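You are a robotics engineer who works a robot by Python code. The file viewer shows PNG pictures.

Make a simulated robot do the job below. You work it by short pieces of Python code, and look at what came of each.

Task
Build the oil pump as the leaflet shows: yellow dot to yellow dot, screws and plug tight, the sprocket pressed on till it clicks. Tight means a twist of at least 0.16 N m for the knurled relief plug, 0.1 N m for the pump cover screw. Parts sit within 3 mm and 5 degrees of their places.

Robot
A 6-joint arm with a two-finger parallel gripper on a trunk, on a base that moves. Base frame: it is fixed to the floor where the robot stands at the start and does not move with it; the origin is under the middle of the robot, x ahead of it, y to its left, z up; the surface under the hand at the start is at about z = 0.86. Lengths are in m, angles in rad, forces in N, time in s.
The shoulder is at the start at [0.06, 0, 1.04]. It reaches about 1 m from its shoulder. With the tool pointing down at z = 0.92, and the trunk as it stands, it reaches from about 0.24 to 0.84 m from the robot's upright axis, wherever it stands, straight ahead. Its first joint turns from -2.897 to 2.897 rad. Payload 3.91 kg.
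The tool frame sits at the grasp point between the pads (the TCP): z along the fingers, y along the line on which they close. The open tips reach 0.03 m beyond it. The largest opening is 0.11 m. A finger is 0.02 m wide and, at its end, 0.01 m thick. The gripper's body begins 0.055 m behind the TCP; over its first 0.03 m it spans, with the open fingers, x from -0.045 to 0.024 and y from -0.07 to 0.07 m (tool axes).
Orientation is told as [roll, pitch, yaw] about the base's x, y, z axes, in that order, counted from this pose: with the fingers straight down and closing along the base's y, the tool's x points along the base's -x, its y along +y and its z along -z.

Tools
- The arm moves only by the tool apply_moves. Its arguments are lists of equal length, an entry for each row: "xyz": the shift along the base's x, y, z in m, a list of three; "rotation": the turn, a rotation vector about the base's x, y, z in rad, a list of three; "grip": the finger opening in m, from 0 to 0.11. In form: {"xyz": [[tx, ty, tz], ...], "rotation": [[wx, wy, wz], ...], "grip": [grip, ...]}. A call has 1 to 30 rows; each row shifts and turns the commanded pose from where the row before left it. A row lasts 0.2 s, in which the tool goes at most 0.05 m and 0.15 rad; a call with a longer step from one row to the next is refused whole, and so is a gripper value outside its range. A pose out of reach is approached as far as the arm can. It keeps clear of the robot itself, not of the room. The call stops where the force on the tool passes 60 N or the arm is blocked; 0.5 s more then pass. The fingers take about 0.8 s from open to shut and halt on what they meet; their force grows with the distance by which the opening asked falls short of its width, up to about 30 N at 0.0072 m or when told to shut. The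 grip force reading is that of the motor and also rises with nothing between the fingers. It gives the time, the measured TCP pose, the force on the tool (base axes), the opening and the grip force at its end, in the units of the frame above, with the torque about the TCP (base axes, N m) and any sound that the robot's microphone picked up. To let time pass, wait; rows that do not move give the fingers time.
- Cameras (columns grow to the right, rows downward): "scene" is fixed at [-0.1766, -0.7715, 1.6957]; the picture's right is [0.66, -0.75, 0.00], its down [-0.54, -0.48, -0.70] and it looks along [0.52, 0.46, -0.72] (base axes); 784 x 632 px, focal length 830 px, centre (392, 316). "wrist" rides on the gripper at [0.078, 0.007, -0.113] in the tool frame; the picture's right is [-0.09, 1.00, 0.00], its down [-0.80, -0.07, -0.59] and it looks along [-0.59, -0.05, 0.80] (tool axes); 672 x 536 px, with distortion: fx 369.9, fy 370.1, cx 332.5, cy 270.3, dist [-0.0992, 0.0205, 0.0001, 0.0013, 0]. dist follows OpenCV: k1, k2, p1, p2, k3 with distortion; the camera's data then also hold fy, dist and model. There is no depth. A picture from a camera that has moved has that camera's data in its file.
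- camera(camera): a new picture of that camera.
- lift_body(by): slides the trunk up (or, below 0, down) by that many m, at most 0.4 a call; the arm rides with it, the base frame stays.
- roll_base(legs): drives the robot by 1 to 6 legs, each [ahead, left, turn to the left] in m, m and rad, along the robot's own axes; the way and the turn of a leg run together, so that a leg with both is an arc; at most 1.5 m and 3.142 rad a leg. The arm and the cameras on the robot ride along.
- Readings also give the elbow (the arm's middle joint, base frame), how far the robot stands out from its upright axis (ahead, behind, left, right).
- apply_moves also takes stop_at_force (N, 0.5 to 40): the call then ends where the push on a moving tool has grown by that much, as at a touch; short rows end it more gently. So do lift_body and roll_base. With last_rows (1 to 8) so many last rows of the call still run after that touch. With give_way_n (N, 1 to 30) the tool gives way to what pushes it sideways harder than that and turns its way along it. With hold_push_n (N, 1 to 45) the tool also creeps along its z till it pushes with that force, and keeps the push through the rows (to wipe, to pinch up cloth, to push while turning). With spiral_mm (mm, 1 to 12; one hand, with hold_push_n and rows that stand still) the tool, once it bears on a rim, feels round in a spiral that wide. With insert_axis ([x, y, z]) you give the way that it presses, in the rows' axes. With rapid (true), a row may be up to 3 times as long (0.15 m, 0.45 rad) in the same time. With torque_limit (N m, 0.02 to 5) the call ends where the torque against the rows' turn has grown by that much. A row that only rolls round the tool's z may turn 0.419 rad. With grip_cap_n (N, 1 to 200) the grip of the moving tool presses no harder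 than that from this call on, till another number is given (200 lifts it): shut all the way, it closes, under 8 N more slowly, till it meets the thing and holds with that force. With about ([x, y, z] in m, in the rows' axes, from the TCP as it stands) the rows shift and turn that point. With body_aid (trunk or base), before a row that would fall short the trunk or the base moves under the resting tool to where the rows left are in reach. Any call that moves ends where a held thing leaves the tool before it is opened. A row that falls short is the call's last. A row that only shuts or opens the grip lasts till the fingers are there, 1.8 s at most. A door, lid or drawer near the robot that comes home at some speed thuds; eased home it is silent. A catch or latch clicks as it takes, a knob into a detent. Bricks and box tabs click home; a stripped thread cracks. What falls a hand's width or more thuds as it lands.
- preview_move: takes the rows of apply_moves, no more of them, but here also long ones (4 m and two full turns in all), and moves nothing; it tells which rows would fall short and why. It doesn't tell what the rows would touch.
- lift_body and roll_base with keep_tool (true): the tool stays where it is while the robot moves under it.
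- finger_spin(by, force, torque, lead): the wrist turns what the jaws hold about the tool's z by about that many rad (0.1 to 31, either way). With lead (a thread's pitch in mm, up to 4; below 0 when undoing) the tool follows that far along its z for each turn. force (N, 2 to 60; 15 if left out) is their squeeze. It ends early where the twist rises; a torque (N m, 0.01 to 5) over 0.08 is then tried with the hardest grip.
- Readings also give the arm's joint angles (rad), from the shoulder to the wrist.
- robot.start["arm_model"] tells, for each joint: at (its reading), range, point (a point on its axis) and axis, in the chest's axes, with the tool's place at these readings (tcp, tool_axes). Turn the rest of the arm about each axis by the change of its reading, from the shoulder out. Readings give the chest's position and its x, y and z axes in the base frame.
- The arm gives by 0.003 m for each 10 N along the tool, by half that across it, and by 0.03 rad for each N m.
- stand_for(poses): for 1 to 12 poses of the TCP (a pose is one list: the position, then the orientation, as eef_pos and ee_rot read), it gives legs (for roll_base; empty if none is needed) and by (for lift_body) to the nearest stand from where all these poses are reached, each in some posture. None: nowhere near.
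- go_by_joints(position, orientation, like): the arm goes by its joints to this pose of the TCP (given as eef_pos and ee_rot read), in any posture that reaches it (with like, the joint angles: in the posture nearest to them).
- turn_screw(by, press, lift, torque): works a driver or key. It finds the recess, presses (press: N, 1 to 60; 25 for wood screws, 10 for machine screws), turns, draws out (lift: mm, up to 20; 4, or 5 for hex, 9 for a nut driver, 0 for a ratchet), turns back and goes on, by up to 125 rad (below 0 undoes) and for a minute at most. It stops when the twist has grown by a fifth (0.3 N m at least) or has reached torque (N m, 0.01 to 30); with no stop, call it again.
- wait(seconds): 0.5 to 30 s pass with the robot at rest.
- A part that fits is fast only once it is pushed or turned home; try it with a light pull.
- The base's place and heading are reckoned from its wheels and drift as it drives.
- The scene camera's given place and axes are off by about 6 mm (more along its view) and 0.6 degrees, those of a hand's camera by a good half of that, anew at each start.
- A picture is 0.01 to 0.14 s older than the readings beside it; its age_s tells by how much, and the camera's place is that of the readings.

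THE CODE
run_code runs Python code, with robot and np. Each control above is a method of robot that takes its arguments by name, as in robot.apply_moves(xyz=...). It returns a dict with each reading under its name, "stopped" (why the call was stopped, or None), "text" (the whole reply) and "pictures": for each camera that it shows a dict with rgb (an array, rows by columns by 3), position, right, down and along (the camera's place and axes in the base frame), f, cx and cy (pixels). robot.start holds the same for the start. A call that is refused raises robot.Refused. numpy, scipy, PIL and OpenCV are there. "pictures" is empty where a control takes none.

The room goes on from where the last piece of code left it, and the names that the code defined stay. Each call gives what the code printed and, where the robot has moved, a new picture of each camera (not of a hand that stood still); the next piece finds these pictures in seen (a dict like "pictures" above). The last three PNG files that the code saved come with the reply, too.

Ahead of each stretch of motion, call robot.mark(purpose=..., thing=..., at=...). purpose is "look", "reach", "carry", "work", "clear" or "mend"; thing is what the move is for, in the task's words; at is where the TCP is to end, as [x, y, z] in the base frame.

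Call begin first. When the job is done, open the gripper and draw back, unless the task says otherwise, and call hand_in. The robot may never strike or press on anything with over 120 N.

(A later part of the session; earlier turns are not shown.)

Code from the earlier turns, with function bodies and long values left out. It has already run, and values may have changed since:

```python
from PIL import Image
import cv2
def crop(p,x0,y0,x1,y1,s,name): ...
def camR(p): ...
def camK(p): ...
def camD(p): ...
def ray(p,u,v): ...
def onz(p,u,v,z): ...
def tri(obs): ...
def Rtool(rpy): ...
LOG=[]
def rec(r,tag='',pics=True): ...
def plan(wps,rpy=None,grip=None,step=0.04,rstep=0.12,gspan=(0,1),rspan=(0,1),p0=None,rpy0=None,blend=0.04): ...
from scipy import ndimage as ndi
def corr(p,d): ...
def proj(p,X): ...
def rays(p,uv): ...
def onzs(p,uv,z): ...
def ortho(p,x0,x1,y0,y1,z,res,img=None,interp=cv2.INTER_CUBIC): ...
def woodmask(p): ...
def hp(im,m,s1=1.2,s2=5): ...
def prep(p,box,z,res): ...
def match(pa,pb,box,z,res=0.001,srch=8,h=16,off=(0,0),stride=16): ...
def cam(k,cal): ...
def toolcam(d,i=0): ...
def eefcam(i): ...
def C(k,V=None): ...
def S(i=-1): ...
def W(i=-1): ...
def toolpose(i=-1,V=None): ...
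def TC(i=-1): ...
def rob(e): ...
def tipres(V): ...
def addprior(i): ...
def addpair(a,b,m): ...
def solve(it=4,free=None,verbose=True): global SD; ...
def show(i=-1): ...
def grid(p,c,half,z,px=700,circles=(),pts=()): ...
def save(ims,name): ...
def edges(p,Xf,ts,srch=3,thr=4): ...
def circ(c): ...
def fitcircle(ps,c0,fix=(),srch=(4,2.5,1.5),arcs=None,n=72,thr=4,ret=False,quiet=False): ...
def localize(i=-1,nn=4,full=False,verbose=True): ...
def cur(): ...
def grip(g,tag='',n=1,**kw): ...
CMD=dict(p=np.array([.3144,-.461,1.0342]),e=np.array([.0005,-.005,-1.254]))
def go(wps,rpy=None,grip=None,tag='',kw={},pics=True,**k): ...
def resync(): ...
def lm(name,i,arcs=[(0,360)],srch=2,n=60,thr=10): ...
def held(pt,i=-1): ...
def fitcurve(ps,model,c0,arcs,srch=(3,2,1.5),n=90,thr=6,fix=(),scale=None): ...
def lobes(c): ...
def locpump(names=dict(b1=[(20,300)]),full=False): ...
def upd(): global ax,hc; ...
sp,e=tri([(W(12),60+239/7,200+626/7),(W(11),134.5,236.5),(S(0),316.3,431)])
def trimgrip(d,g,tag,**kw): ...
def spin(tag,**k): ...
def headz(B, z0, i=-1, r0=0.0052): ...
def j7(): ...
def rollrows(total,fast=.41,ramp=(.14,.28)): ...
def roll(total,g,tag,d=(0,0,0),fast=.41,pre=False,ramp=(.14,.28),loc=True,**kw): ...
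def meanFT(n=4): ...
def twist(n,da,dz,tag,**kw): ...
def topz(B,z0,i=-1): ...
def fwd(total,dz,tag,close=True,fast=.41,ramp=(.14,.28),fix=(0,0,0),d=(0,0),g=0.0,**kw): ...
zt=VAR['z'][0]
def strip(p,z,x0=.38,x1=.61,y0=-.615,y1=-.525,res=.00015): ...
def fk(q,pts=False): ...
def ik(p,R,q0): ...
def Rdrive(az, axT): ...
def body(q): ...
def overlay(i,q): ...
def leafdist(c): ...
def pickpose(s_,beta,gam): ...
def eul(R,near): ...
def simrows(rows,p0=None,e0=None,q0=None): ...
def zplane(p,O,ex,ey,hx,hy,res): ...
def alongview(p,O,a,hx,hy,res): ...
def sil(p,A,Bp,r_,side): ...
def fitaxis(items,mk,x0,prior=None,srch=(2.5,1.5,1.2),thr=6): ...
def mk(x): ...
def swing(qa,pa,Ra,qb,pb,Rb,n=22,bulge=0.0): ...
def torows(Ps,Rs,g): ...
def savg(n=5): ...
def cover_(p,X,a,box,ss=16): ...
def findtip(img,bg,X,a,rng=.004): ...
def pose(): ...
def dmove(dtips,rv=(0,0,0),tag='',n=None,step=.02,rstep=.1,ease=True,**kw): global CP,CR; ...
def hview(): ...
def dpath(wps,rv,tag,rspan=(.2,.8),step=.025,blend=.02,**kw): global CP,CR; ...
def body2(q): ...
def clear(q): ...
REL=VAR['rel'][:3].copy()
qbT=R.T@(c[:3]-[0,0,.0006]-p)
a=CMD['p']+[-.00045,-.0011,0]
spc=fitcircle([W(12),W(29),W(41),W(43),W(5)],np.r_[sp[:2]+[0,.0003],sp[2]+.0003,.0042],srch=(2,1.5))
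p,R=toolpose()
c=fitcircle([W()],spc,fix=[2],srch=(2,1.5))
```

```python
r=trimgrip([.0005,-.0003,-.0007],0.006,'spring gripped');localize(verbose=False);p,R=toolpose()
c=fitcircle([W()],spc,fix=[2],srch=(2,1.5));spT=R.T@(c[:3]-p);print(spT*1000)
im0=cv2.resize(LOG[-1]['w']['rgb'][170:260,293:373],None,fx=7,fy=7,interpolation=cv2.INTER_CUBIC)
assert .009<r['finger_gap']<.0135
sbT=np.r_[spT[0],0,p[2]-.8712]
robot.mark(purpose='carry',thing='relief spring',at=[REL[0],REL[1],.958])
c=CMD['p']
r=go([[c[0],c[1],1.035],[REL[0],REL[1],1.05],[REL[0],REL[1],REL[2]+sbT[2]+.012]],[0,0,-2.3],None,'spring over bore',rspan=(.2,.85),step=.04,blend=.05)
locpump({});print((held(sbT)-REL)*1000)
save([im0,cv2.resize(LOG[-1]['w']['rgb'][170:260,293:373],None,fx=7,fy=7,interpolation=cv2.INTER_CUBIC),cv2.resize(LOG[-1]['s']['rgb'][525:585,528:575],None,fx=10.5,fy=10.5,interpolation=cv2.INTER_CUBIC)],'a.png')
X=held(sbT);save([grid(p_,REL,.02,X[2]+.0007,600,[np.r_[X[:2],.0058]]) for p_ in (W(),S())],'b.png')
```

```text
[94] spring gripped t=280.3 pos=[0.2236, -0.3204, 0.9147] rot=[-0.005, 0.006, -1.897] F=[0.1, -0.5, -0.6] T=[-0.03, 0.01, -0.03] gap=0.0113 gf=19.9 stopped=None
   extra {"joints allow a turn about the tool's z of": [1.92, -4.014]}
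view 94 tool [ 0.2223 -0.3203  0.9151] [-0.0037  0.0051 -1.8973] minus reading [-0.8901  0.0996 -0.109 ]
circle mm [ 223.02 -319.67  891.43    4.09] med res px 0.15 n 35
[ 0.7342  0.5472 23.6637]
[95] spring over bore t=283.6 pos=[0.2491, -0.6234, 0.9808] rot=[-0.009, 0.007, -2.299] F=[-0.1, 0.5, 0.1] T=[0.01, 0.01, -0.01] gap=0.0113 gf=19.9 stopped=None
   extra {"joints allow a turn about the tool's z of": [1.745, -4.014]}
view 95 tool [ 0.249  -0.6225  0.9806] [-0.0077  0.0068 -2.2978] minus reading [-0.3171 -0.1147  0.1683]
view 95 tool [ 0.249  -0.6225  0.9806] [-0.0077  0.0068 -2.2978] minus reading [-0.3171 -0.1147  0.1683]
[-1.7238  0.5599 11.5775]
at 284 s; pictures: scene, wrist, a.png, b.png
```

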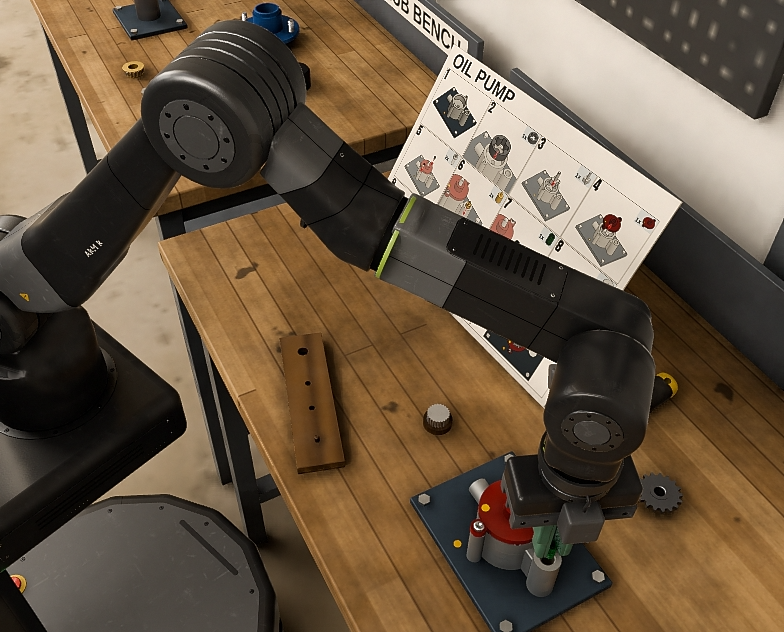

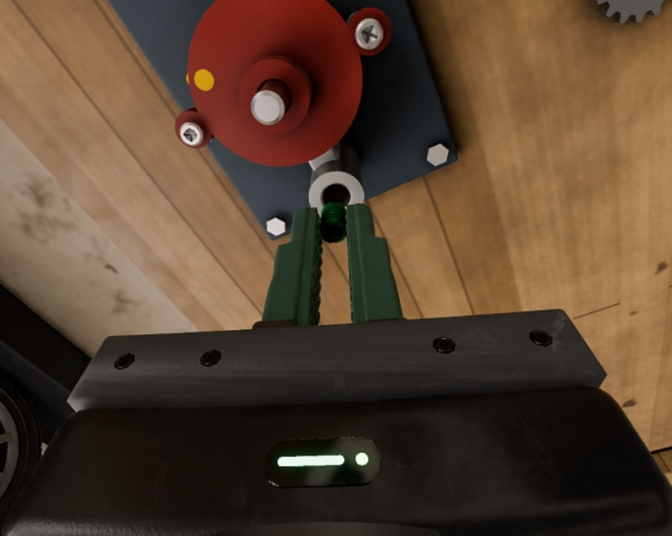

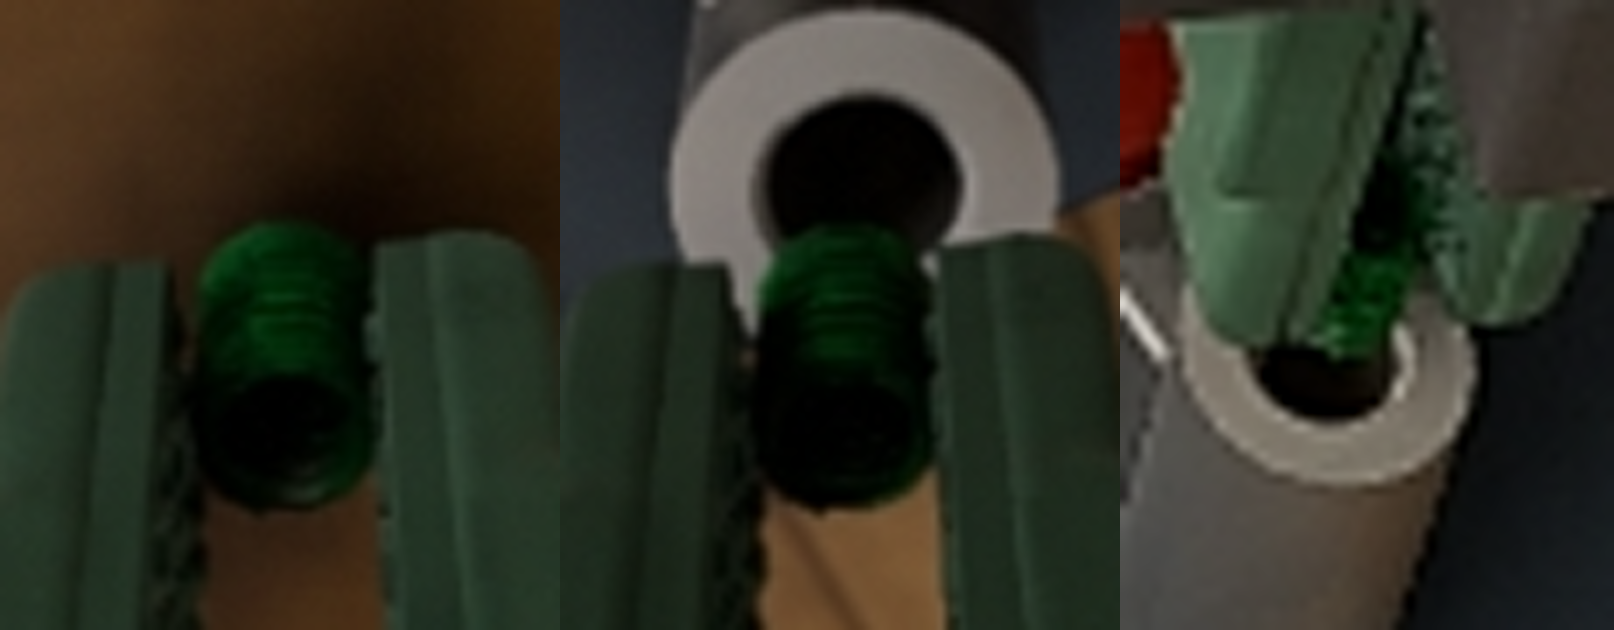

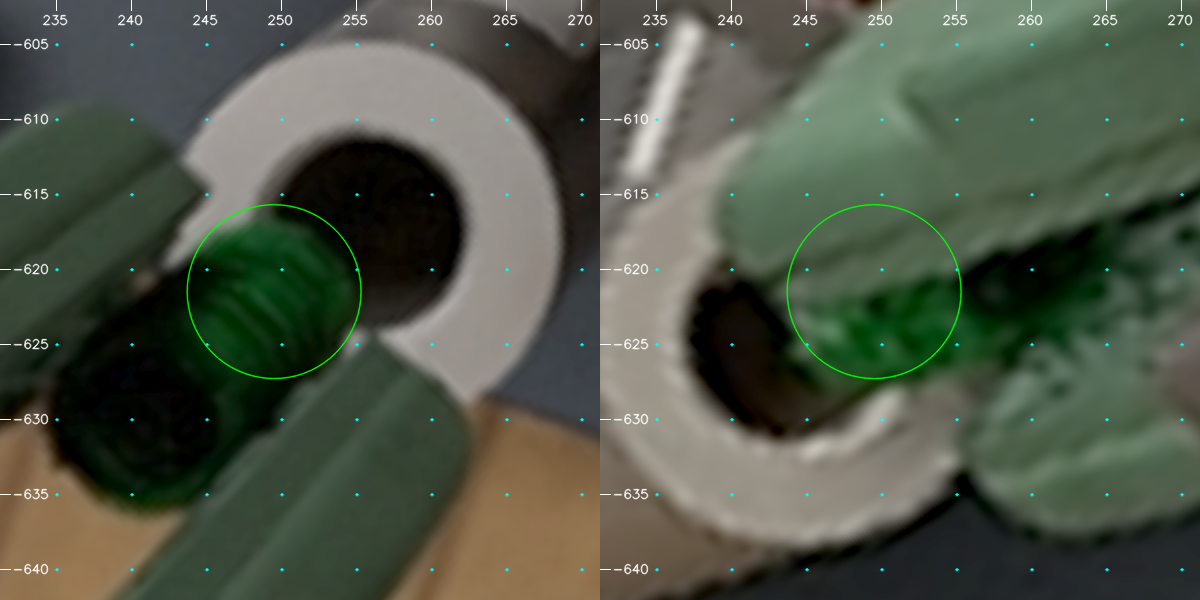

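```python
p,R=toolpose();sbT=R.T@(np.r_[.2489,-.6224,X[2]]-p)
a=CMD['p']+[.0019,.0002,-.006];b=a.copy();b[2]=CMD['p'][2]-(p[2]-.9582)
r=go([a,b],[.004,-.003,-2.3],None,'spring in',step=.004,blend=.003,rspan=(0,.3),kw=dict(stop_at_force=4));locpump(dict(rel=[(0,100)]));print((held(sbT)-REL)*1000)
def duo(name): save([cv2.resize((255*(LOG[-1]['w']['rgb'][170:260,293:373]/255)**.7).astype(np.uint8),None,fx=8,fy=8,interpolation=cv2.INTER_CUBIC),cv2.resize((255*(LOG[-1]['s']['rgb'][525:585,520:580]/255)**.7).astype(np.uint8),None,fx=12,fy=12,interpolation=cv2.INTER_CUBIC)],name)
duo('a.png')
if not r['stopped']:
    robot.mark(purpose='clear',thing='relief spring',at=CMD['p'].tolist())
    r=grip(.024,'spring released',n=2);LOG[-1]['nomatch']=True;localize(verbose=False);duo('b.png')
pl,e=tri([(W(6),400.5,70),(W(93),608.5,268),(W(41),67,291),(S(0),438.7,413)]);print(pl,e)
pl=fitcircle([W(6),W(93),W(41),S(0),W(57)],np.r_[pl,.0145],srch=(3,2,1.5))
Image.fromarray(np.vstack([np.hstack([grid(p_,pl,.025,pl[2],390,[pl[[0,1,3]]]) for p_ in (W(6),W(93),W(41),S(0))]),np.hstack([alongview(p_,np.r_[pl[:2],zt+.015],np.array([0,0,1.]),.039,.025,.0002) for p_ in (W(39),W(93),W(43),W(63))])])).save('c.png')
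```

```text
[96] spring in t=285.5 pos=[0.2522, -0.6216, 0.9655] rot=[-0.005, -0.002, -2.298] F=[-2.6, 1.5, -0.5] T=[0.04, 0.13, 0.0] gap=0.0113 gf=19.7 stopped=stopped in row 7: the force on the tool changed by as much as was asked; the commanded pose now lies on the row's line, as far along as the tool got
   extra {"joints allow a turn about the tool's z of": [1.745, -4.014], 'stopped in row 7': "the force on the tool changed by as much as was asked; the commanded pose now lies on the row's line, as far along as the tool got"}
clock: 285.5
eef_pos: [0.2522, -0.6216, 0.9655]
ee_rot: [-0.005, -0.002, -2.298]
contact_force: [-2.6, 1.5, -0.5]
wrist_torque: [0.04, 0.13, 0.0]
finger_gap: 0.0113
grip_force: 19.7
joint angles: [1.168, 0.948, 0.0, 0.941, -0.005, 1.255, 1.133]
elbow: [0.184, -0.2922, 1.3324]
joints allow a turn about the tool's z of: [1.745, -4.014]
trunk travel left (down, up): [-0.455, 0.085]
robot x, y, heading: [0.0021, -0.0015, -0.001]
stands out: [0.363, 0.28, 0.28, 0.678]
chest position: [-0.0004, -0.0025, 1.0402]
chest axes: [[1.0, -0.0001, -0.0001], [0.0001, 1.0, 0.0021], [0.0001, -0.0021, 1.0]]
stopped in row 7: the force on the tool changed by as much as was asked; the commanded pose now lies on the row's line, as far along as the tool got
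view 96 tool [ 0.2522 -0.6224  0.9658] [-0.0038 -0.0022 -2.2977] minus reading [ 0.2753 -0.6982  0.4063]
view 96 tool [ 0.2523 -0.6224  0.9657] [-0.0037 -0.0026 -2.298 ] minus reading [ 0.348  -0.6511  0.3455]
[ 0.7873 -0.7475 -3.3068]
[ 0.3473 -0.4049  0.8788] [array([0.6119, 0.345 ]), array([ 1.2518, -0.4912]), array([-0.9216, -0.4497]), array([-0.5774,  0.3287])]
circle mm [ 347.33 -405.26  880.14   13.77] med res px 0.25 n 351
at 286 s; pictures: scene, wrist, a.png, c.png
```

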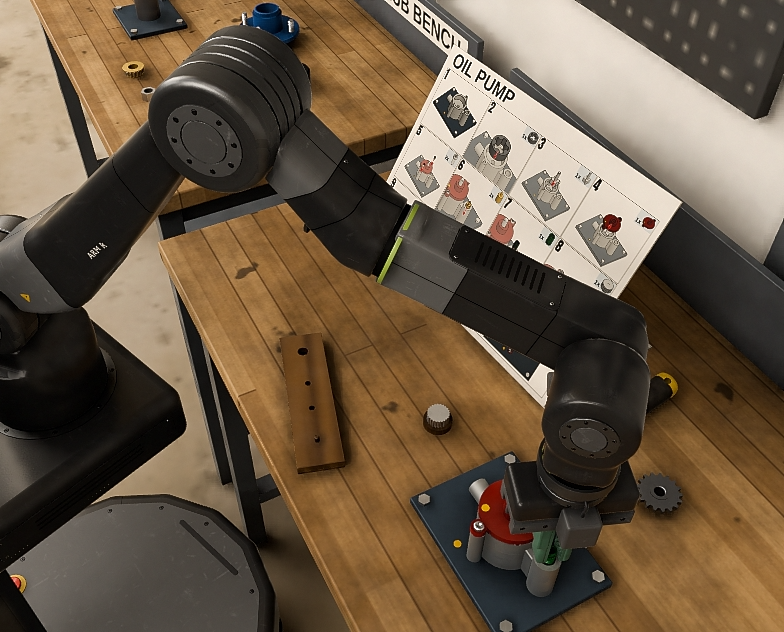

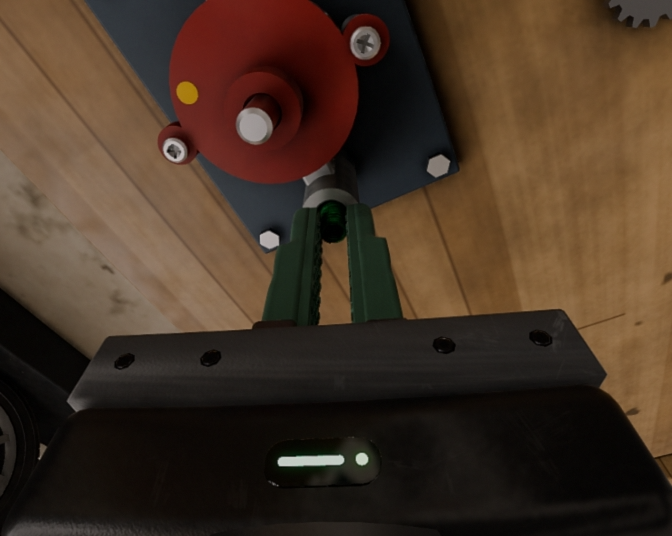

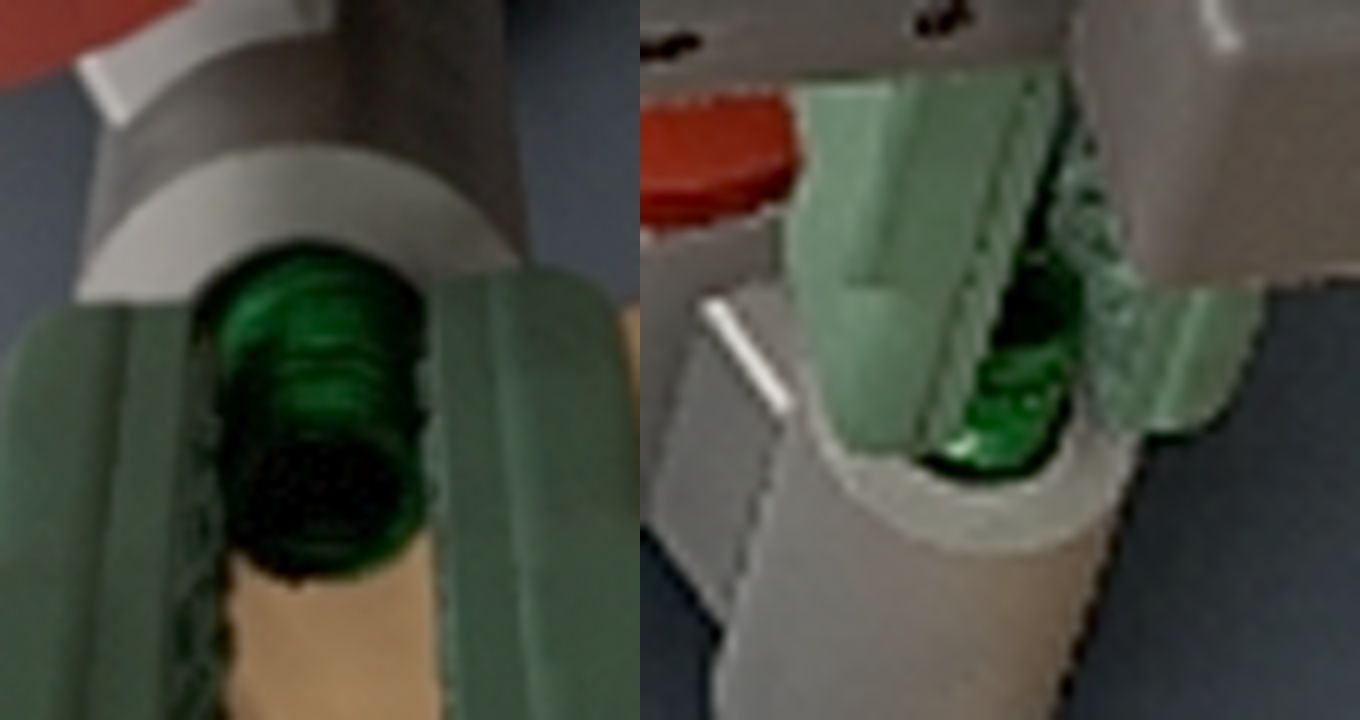

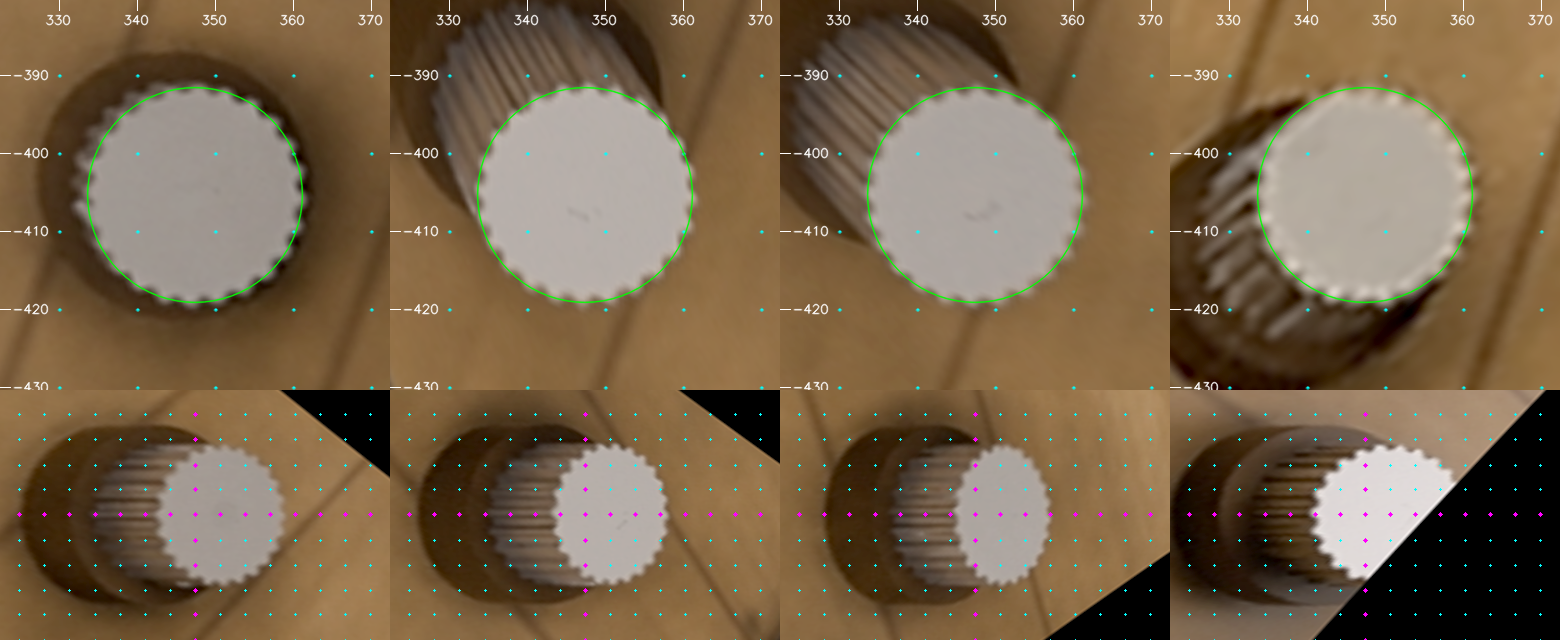

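```python
resync();a=CMD['p']+[-.0008,.0006,-.0005];b=a.copy();b[2]=.9584
r=go([a,b],None,None,'spring in 2',step=.003,blend=.0005,kw=dict(stop_at_force=5));locpump(dict(rel=[(0,100)]));print((held(sbT)-REL)*1000)
duo('a.png')
if not r['stopped']:
    robot.mark(purpose='clear',thing='relief spring',at=CMD['p'].tolist())
    r=grip(.024,'spring released',n=2);LOG[-1]['nomatch']=True;localize(verbose=False);duo('b.png')
```

```text
[97] spring in 2 t=286.6 pos=[0.2521, -0.6214, 0.9593] rot=[-0.002, -0.004, -2.299] F=[-2.3, -0.8, 1.3] T=[-0.01, 0.05, 0.01] gap=0.0113 gf=19.3 stopped=None
   extra {"joints allow a turn about the tool's z of": [1.745, -4.014]}
view 97 tool [ 0.2524 -0.6213  0.9593] [-0.0012 -0.0041 -2.2976] minus reading [-0.0042 -0.303   0.0181]
view 97 tool [ 0.2524 -0.6213  0.9593] [-0.0011 -0.0041 -2.2975] minus reading [-0.0159 -0.287   0.0138]
[ 0.9304  0.2315 -9.7699]
[98] spring released t=287.6 pos=[0.2536, -0.6206, 0.9592] rot=[-0.004, -0.004, -2.299] F=[0.6, 0.1, 0.2] T=[0.01, -0.01, -0.02] gap=0.0243 gf=0.2 stopped=None
   extra {'mean force': [-0.52, -0.3, 0.1], "joints allow a turn about the tool's z of": [1.745, -4.014]}
view 98 tool [ 0.253  -0.6209  0.9595] [-0.0028 -0.0037 -2.2976] minus reading [-0.8196 -0.1682  0.1793]
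at 288 s; pictures: scene, wrist, a.png, b.png
```

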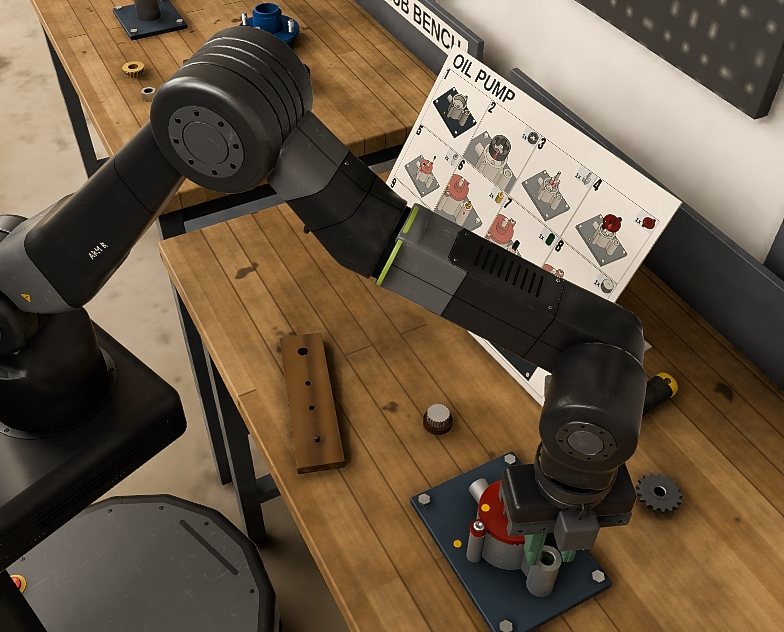

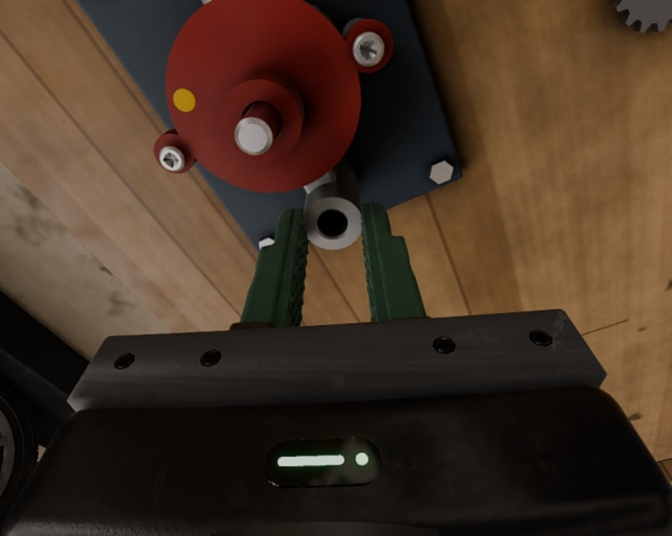

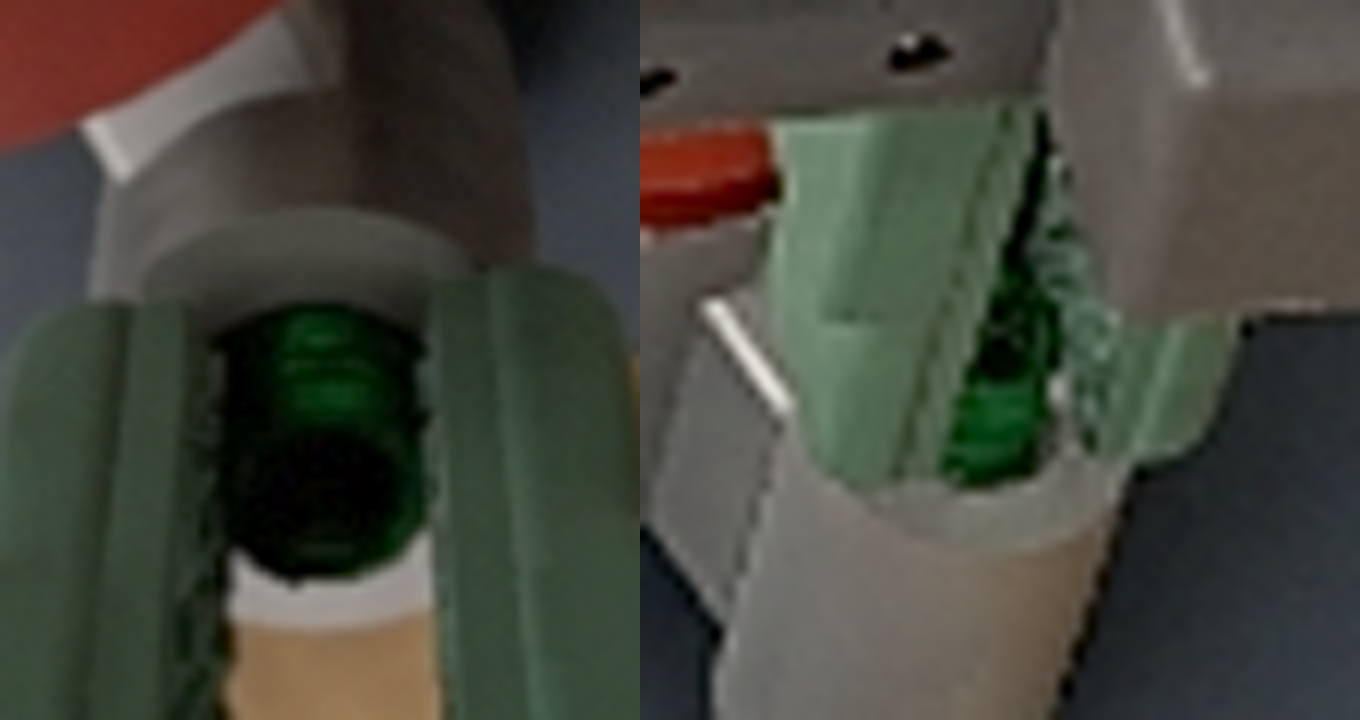

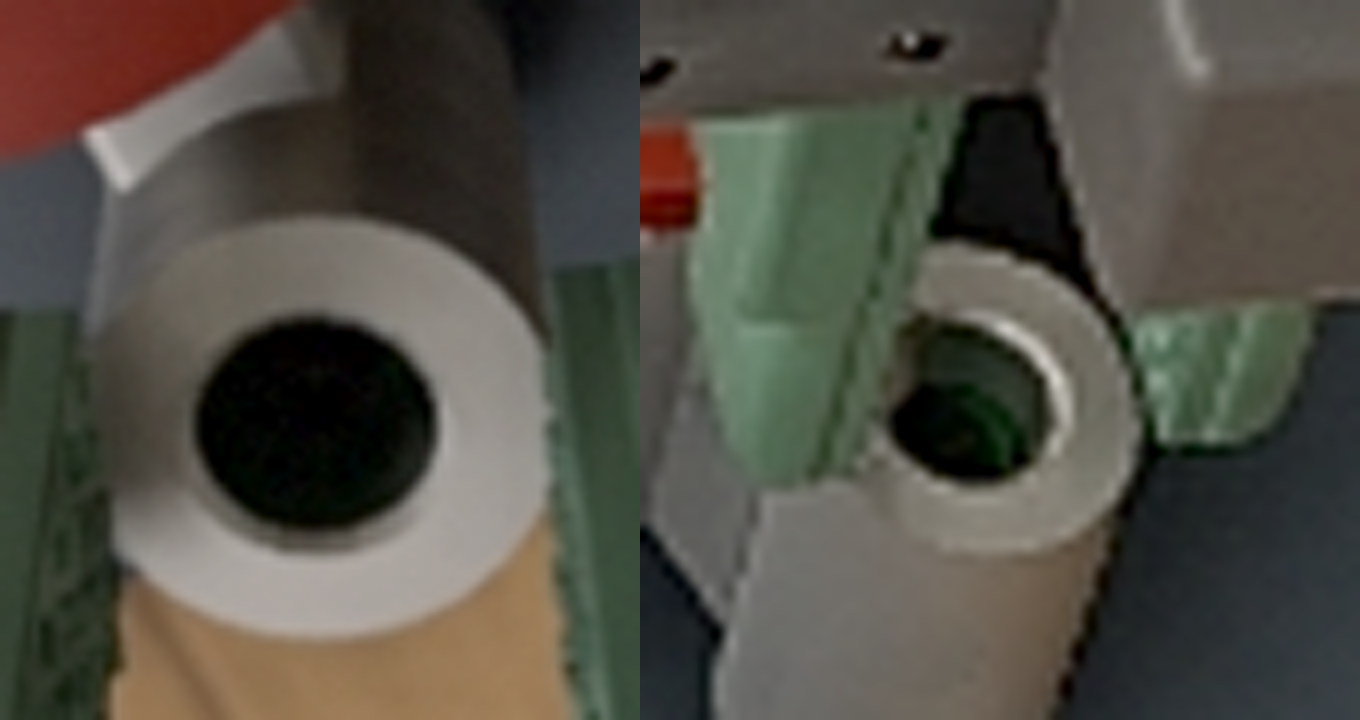

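```python
resync()
robot.mark(purpose='reach',thing='knurled relief plug',at=[pl[0],pl[1],0.9035])
c=CMD['p']
r=go([[c[0],c[1],1.035],[pl[0]-.008,pl[1]-.02,1.025],[pl[0],pl[1],.925]],[0,0,-.4],.04,'above plug',rspan=(.08,.92),gspan=(.2,.8),step=.042,rstep=.145,blend=.045)
localize();p,R=toolpose()
pl=fitcircle([W(),W(6),W(93),W(41),S(0),W(57)],pl,srch=(2,1.5));c=fitcircle([W()],pl,fix=[2],srch=(2,1.5));print((c[:3]-p)*1000)
s_=dict(S());s_['rgb']=(255*(savg()/255)**.8).astype(np.uint8)
save([grid(s_,REL,.012,REL[2]-d_,390,[np.r_[REL[:2],.0052]]) for d_ in (.006,.008,.010,.012)],'b.png')
r=go([CMD['p']+np.r_[(c[:2]-p[:2])*.7,.9035-p[2]]],None,None,'at plug',step=.012);localize(verbose=False);p,R=toolpose()
c=fitcircle([W()],pl,fix=[2],srch=(2,1.5));print(R.T@(c[:3]-p)*1000,(c[:3]-p)*1000)
save([alongview(W(i),np.r_[pl[:2],zt+.015],np.array([0,0,1.]),.055,.025,.00015) for i in (-2,-1)],'a.png')
```

```text
[99] above plug t=291.7 pos=[0.3479, -0.4063, 0.9224] rot=[-0.002, 0.005, -0.402] F=[-0.2, -0.4, -0.6] T=[0.01, -0.03, 0.01] gap=0.0383 gf=0.0 stopped=None
   extra {"joints allow a turn about the tool's z of": [3.316, -2.443]}
matches {'s': (44, 0.05), 92: (16, 0.12), 6: (6, 0.06), 93: (9, 0.12), 27: (23, 0.13)}
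view 99 tool [ 0.3476 -0.4065  0.9232] [-0.0012  0.0034 -0.4018] minus reading [ 0.3719 -0.1496  0.2581]
circle mm [ 347.31 -405.25  880.14   13.81] med res px 0.24 n 400
circle mm [ 347.27 -405.3   880.14   13.89] med res px 0.18 n 52
[ -0.3026   1.1576 -43.0665]
[100] at plug t=292.4 pos=[0.3476, -0.4066, 0.9033] rot=[-0.001, 0.005, -0.402] F=[0.5, -1.6, 0.3] T=[-0.04, -0.01, -0.01] gap=0.0383 gf=0.0 stopped=None
   extra {"joints allow a turn about the tool's z of": [3.316, -2.443]}
view 100 tool [ 0.3476 -0.4058  0.9042] [-0.0003  0.0038 -0.4025] minus reading [-0.0448  0.3404  0.3352]
circle mm [ 347.39 -405.32  880.14   13.84] med res px 0.17 n 50
[ 0.2811  0.395  24.0406] [ -0.1901   0.5034 -24.0395]
at 292 s; pictures: scene, wrist, b.png, a.png
```

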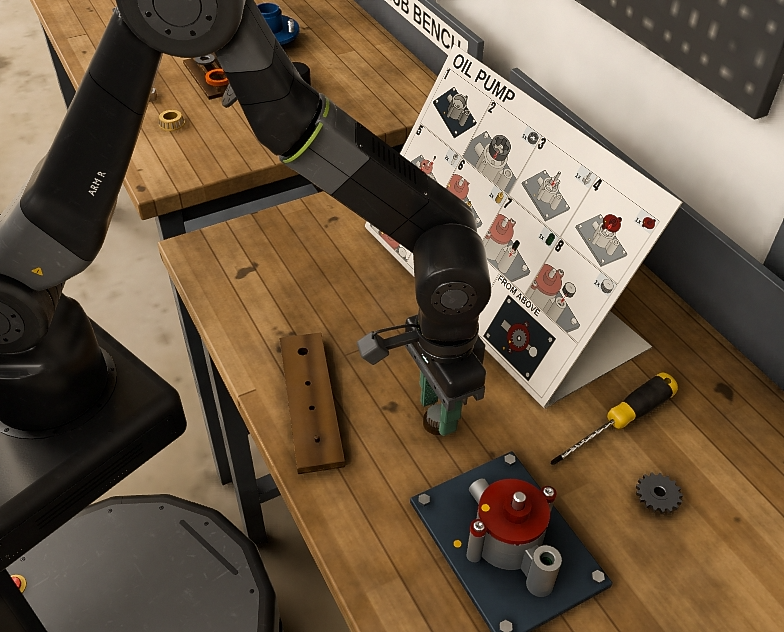

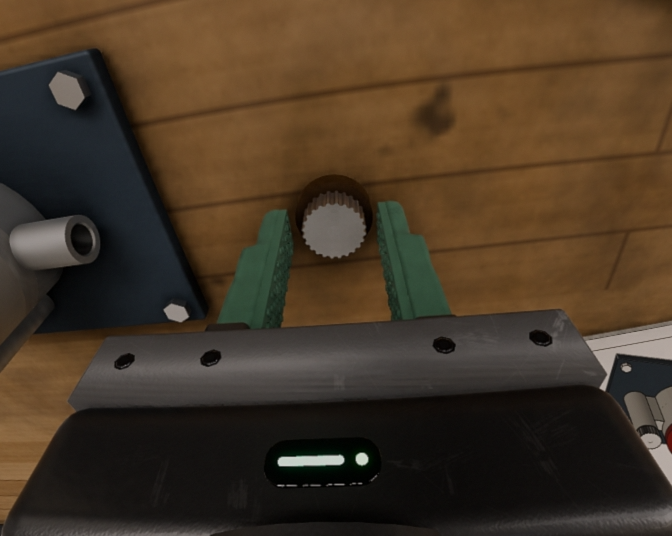

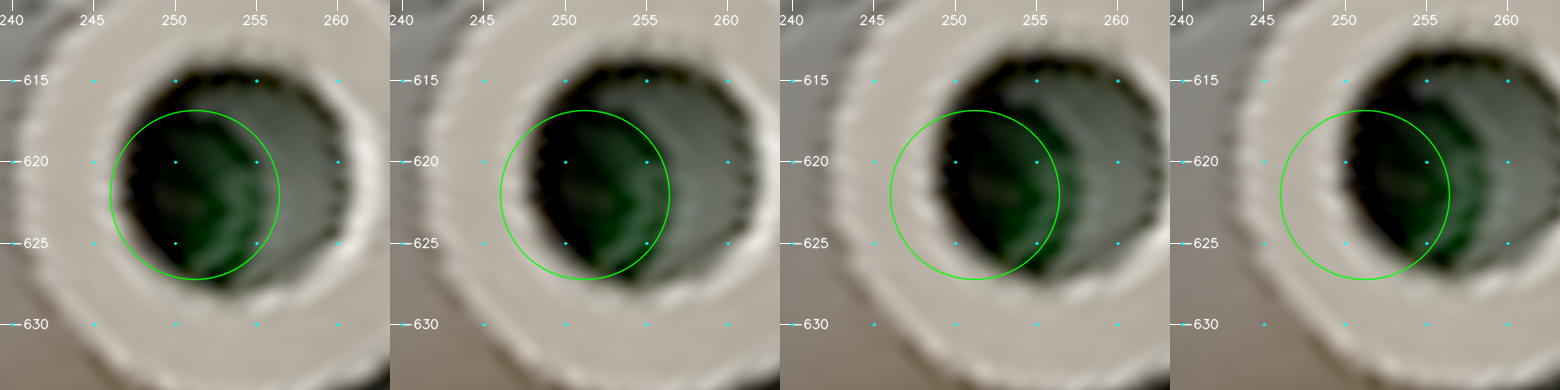

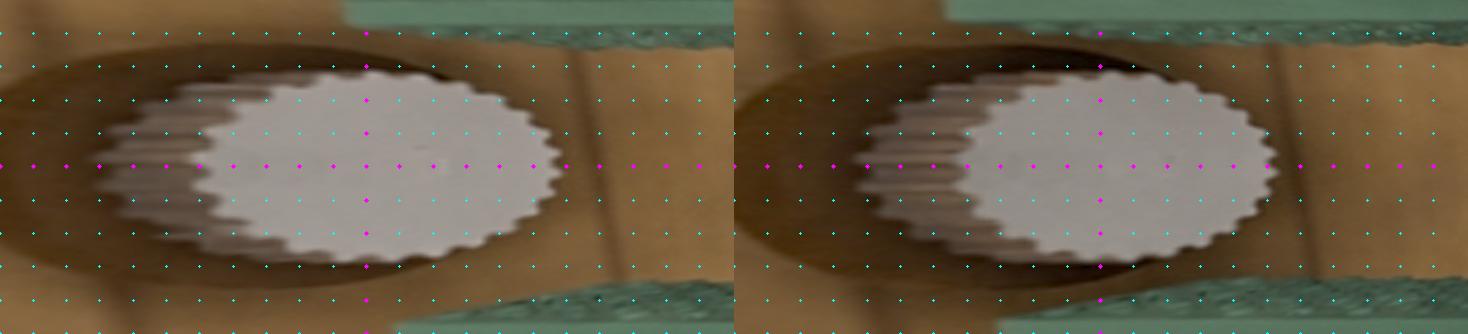

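```python
r=trimgrip([0,.0002,-.0005],0.015,'plug gripped');localize(verbose=False);p,R=toolpose()
c=fitcircle([W()],pl,fix=[2],srch=(2,1.5));plT=R.T@(c[:3]-p);print(plT*1000);pbT=plT+[0,0,.021]
robot.mark(purpose='carry',thing='knurled relief plug',at=[REL[0],REL[1],.966])
c=CMD['p'];eP=[0,0,1.55];tp=REL+[0,0,.007]-Rtool(eP)@pbT
r=go([[c[0],c[1],1.035],[tp[0],tp[1],1.05],tp],eP,None,'plug over bore',rspan=(.1,.92),step=.04,rstep=.145,blend=.05)
locpump({});print((held(pbT)-REL)*1000,r['joint angles']);c=fitcircle([TC()],np.r_[plT,.0138],fix=[2],srch=(2,1.5));duo('a.png')
```

```text
[101] plug gripped t=293.3 pos=[0.3483, -0.406, 0.9044] rot=[-0.001, 0.005, -0.402] F=[0.1, 0.3, 0.5] T=[-0.01, -0.01, -0.01] gap=0.0269 gf=29.9 stopped=None
   extra {"joints allow a turn about the tool's z of": [3.316, -2.443]}
view 101 tool [ 0.3476 -0.4059  0.9047] [ 0.0001  0.004  -0.4026] minus reading [-0.412  -0.004   0.1189]
circle mm [ 347.55 -405.38  880.14   13.41] med res px 0.35 n 54
[ 0.1168  0.5113 24.6083]
[102] plug over bore t=297.5 pos=[0.2502, -0.6223, 0.9764] rot=[0.005, 0.002, 1.545] F=[-0.6, -0.8, -1.4] T=[-0.01, 0.06, 0.0] gap=0.0269 gf=30.2 stopped=None
   extra {"joints allow a turn about the tool's z of": [5.585, -0.175]}
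view 102 tool [ 0.2511 -0.6225  0.9771] [0.0055 0.0012 1.5451] minus reading [ 0.3665 -0.0486  0.5485]
view 102 tool [ 0.2511 -0.6225  0.9771] [0.0055 0.0012 1.5451] minus reading [ 0.3665 -0.0486  0.5485]
[-0.8737 -0.6536  6.3408] [1.169, 0.932, 0.0, 0.935, -0.007, 1.272, -2.712]
circle mm [ 0.64  0.4  24.61 13.62] med res px 0.29 n 49
at 297 s; pictures: scene, wrist, a.png
```

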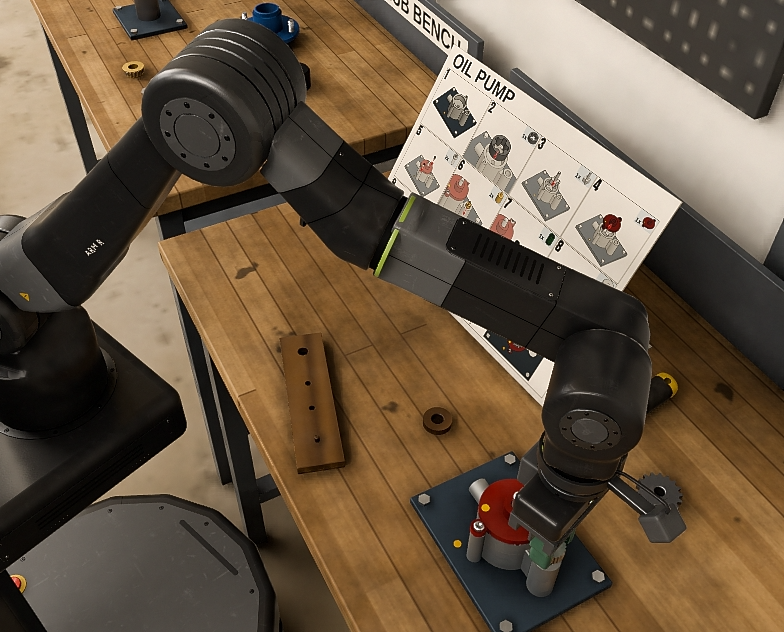

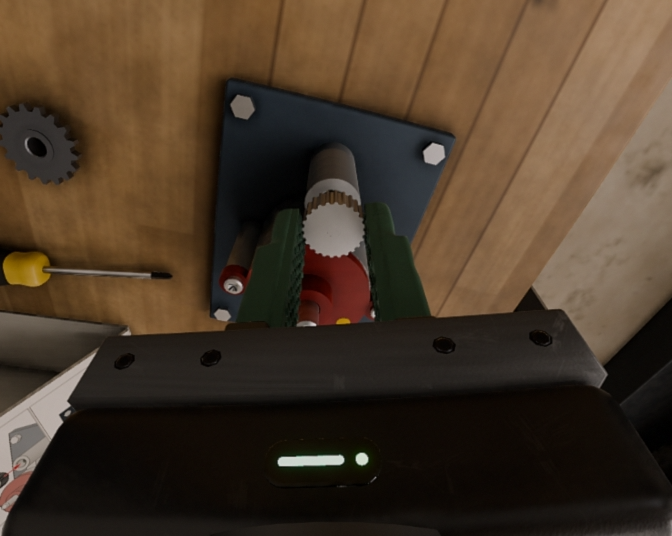

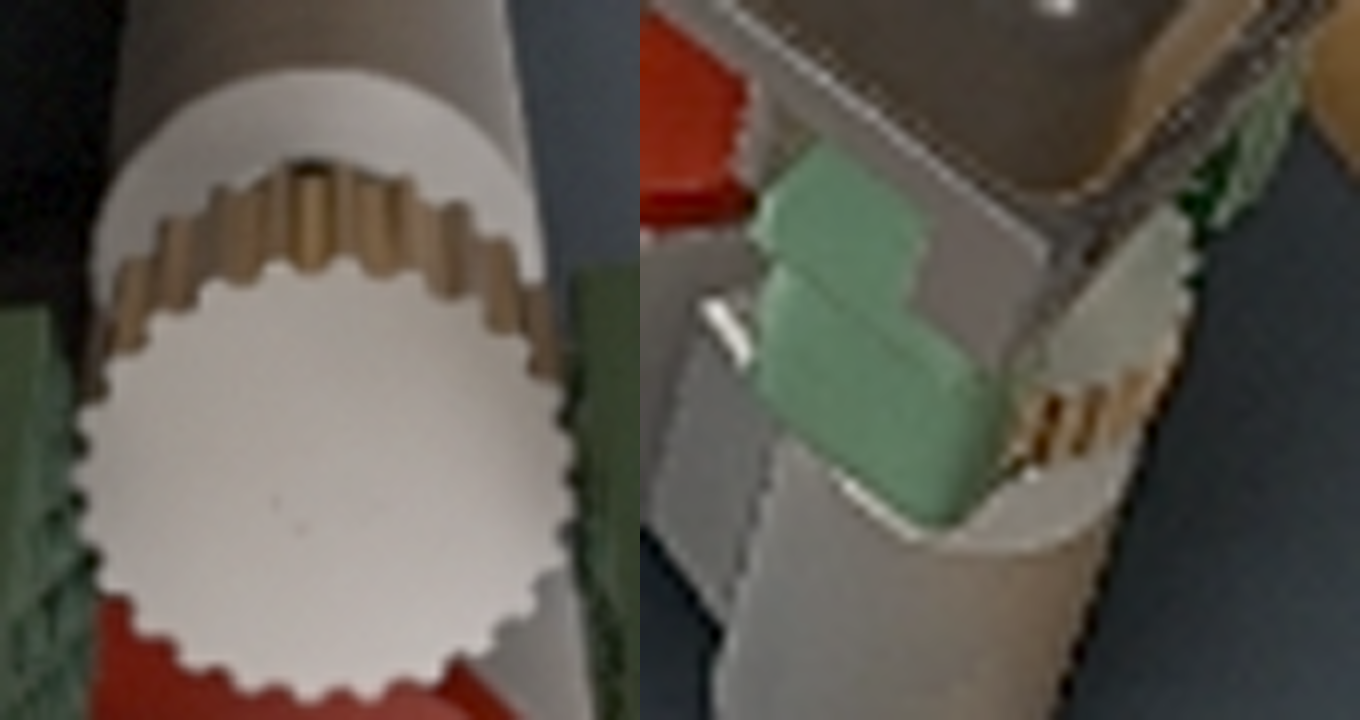

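```python
def knurl(c):
    def fn(t):
        r_=c[3]+c[4]*np.cos(24*t)+c[5]*np.sin(24*t);return np.c_[c[0]+r_*np.cos(t),c[1]+r_*np.sin(t),np.full(len(t),c[2])]
    return fn
def discfit(p_,c0,z,rad=.0138):
    res=.0001;im=ortho(p_,c0[0]-.018,c0[0]+.018,c0[1]-.018,c0[1]+.018,z,res).astype(float);n=im.shape[0];pts=[]
    for t in np.linspace(0,2*np.pi,360,endpoint=False):
        rr=np.arange(rad-.0022,rad+.0022,res);pr=np.stack([ndi.map_coordinates(im[...,k],[(.018-rr*np.sin(t))/res-.5,(.018+rr*np.cos(t))/res-.5],order=1) for k in range(3)],1)
        d=np.linalg.norm(pr-pr[0],axis=1)
        if d.max()>25: j=np.argmax(d>.5*d.max());pts.append((t,rr[j]))
    t,rr=np.array(pts).T;x=np.linalg.lstsq(np.c_[np.cos(t),np.sin(t),np.ones(len(t))],rr,rcond=None)[0];out=np.r_[c0[:2]+x[:2],z,x[2]];print('disc',out*1000,len(t));return out
c=discfit(TC(),plT,plT[2]);plT=c[:3].copy();pbT=plT+[0,0,.021]
lm('rel',-1,[(200,340)]);solve(4,free=[len(LOG)-1]);err=held(pbT)-REL;print(err*1000)
r=go([CMD['p']-err*[.7,.7,1]+[0,0,.0012]],[-.003,0,1.55],None,'plug at bore',step=.004);locpump(dict(rel=[(215,325)]));err=held(pbT)-REL;print(err*1000)
a=CMD['p']+[-err[0]*.8,-err[1]*.8,-.0003]
r=go([a,a+[0,0,-err[2]-.009]],None,None,'plug in',step=.0015,blend=.0003,kw=dict(stop_at_force=4));locpump({});print((held(pbT)-REL)*1000,held(plT));duo('a.png')
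```

```text
disc [ 0.2867  0.2435 24.6083 13.6581] 360
[-0.622  -0.8954  6.3258]
[103] plug at bore t=298.3 pos=[0.252, -0.6228, 0.9729] rot=[0.005, 0.002, 1.544] F=[-0.4, -0.2, -0.2] T=[0.01, -0.01, -0.02] gap=0.0269 gf=29.9 stopped=None
   extra {"joints allow a turn about the tool's z of": [5.585, -0.175]}
view 103 tool [ 0.2524 -0.6221  0.9732] [0.0051 0.0015 1.5444] minus reading [ 0.6859 -0.3495  0.2246]
view 103 tool [ 0.2524 -0.6221  0.9732] [0.0055 0.0016 1.5443] minus reading [ 0.7605 -0.3022  0.2313]
[ 0.7291 -0.43    2.4512]
[104] plug in t=300.2 pos=[0.2512, -0.6233, 0.9678] rot=[0.003, 0.0, 1.544] F=[0.1, 1.0, 0.1] T=[0.02, -0.04, -0.02] gap=0.0269 gf=30.1 stopped=stopped in row 7: the force on the tool changed by as much as was asked; the commanded pose now lies on the row's line, as far along as the tool got
   extra {"joints allow a turn about the tool's z of": [5.585, -0.175], 'stopped in row 7': "the force on the tool changed by as much as was asked; the commanded pose now lies on the row's line, as far along as the tool got"}
clock: 300.2
eef_pos: [0.2512, -0.6233, 0.9678]
ee_rot: [0.003, 0.0, 1.544]
contact_force: [0.1, 1.0, 0.1]
wrist_torque: [0.02, -0.04, -0.02]
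finger_gap: 0.0269
grip_force: 30.1
joint angles: [1.169, 0.941, 0.0, 0.946, -0.005, 1.253, -2.712]
elbow: [0.1839, -0.2931, 1.3337]
joints allow a turn about the tool's z of: [5.585, -0.175]
trunk travel left (down, up): [-0.455, 0.085]
robot x, y, heading: [0.0021, -0.0015, -0.001]
stands out: [0.362, 0.28, 0.28, 0.725]
chest position: [0.0006, -0.0031, 1.0399]
chest axes: [[1.0, 0.0001, -0.0004], [-0.0001, 1.0, 0.0021], [0.0004, -0.0021, 1.0]]
stopped in row 7: the force on the tool changed by as much as was asked; the commanded pose now lies on the row's line, as far along as the tool got
view 104 tool [ 0.2514 -0.622   0.9682] [ 0.0043 -0.0006  1.5449] minus reading [0.0454 0.4088 0.0152]
view 104 tool [ 0.2514 -0.622   0.9682] [ 0.0043 -0.0006  1.5449] minus reading [0.0455 0.4088 0.0152]
[-0.2288 -0.2027 -2.5401] [ 0.2511 -0.6222  0.9436]
at 300 s; pictures: scene, wrist, a.png
```

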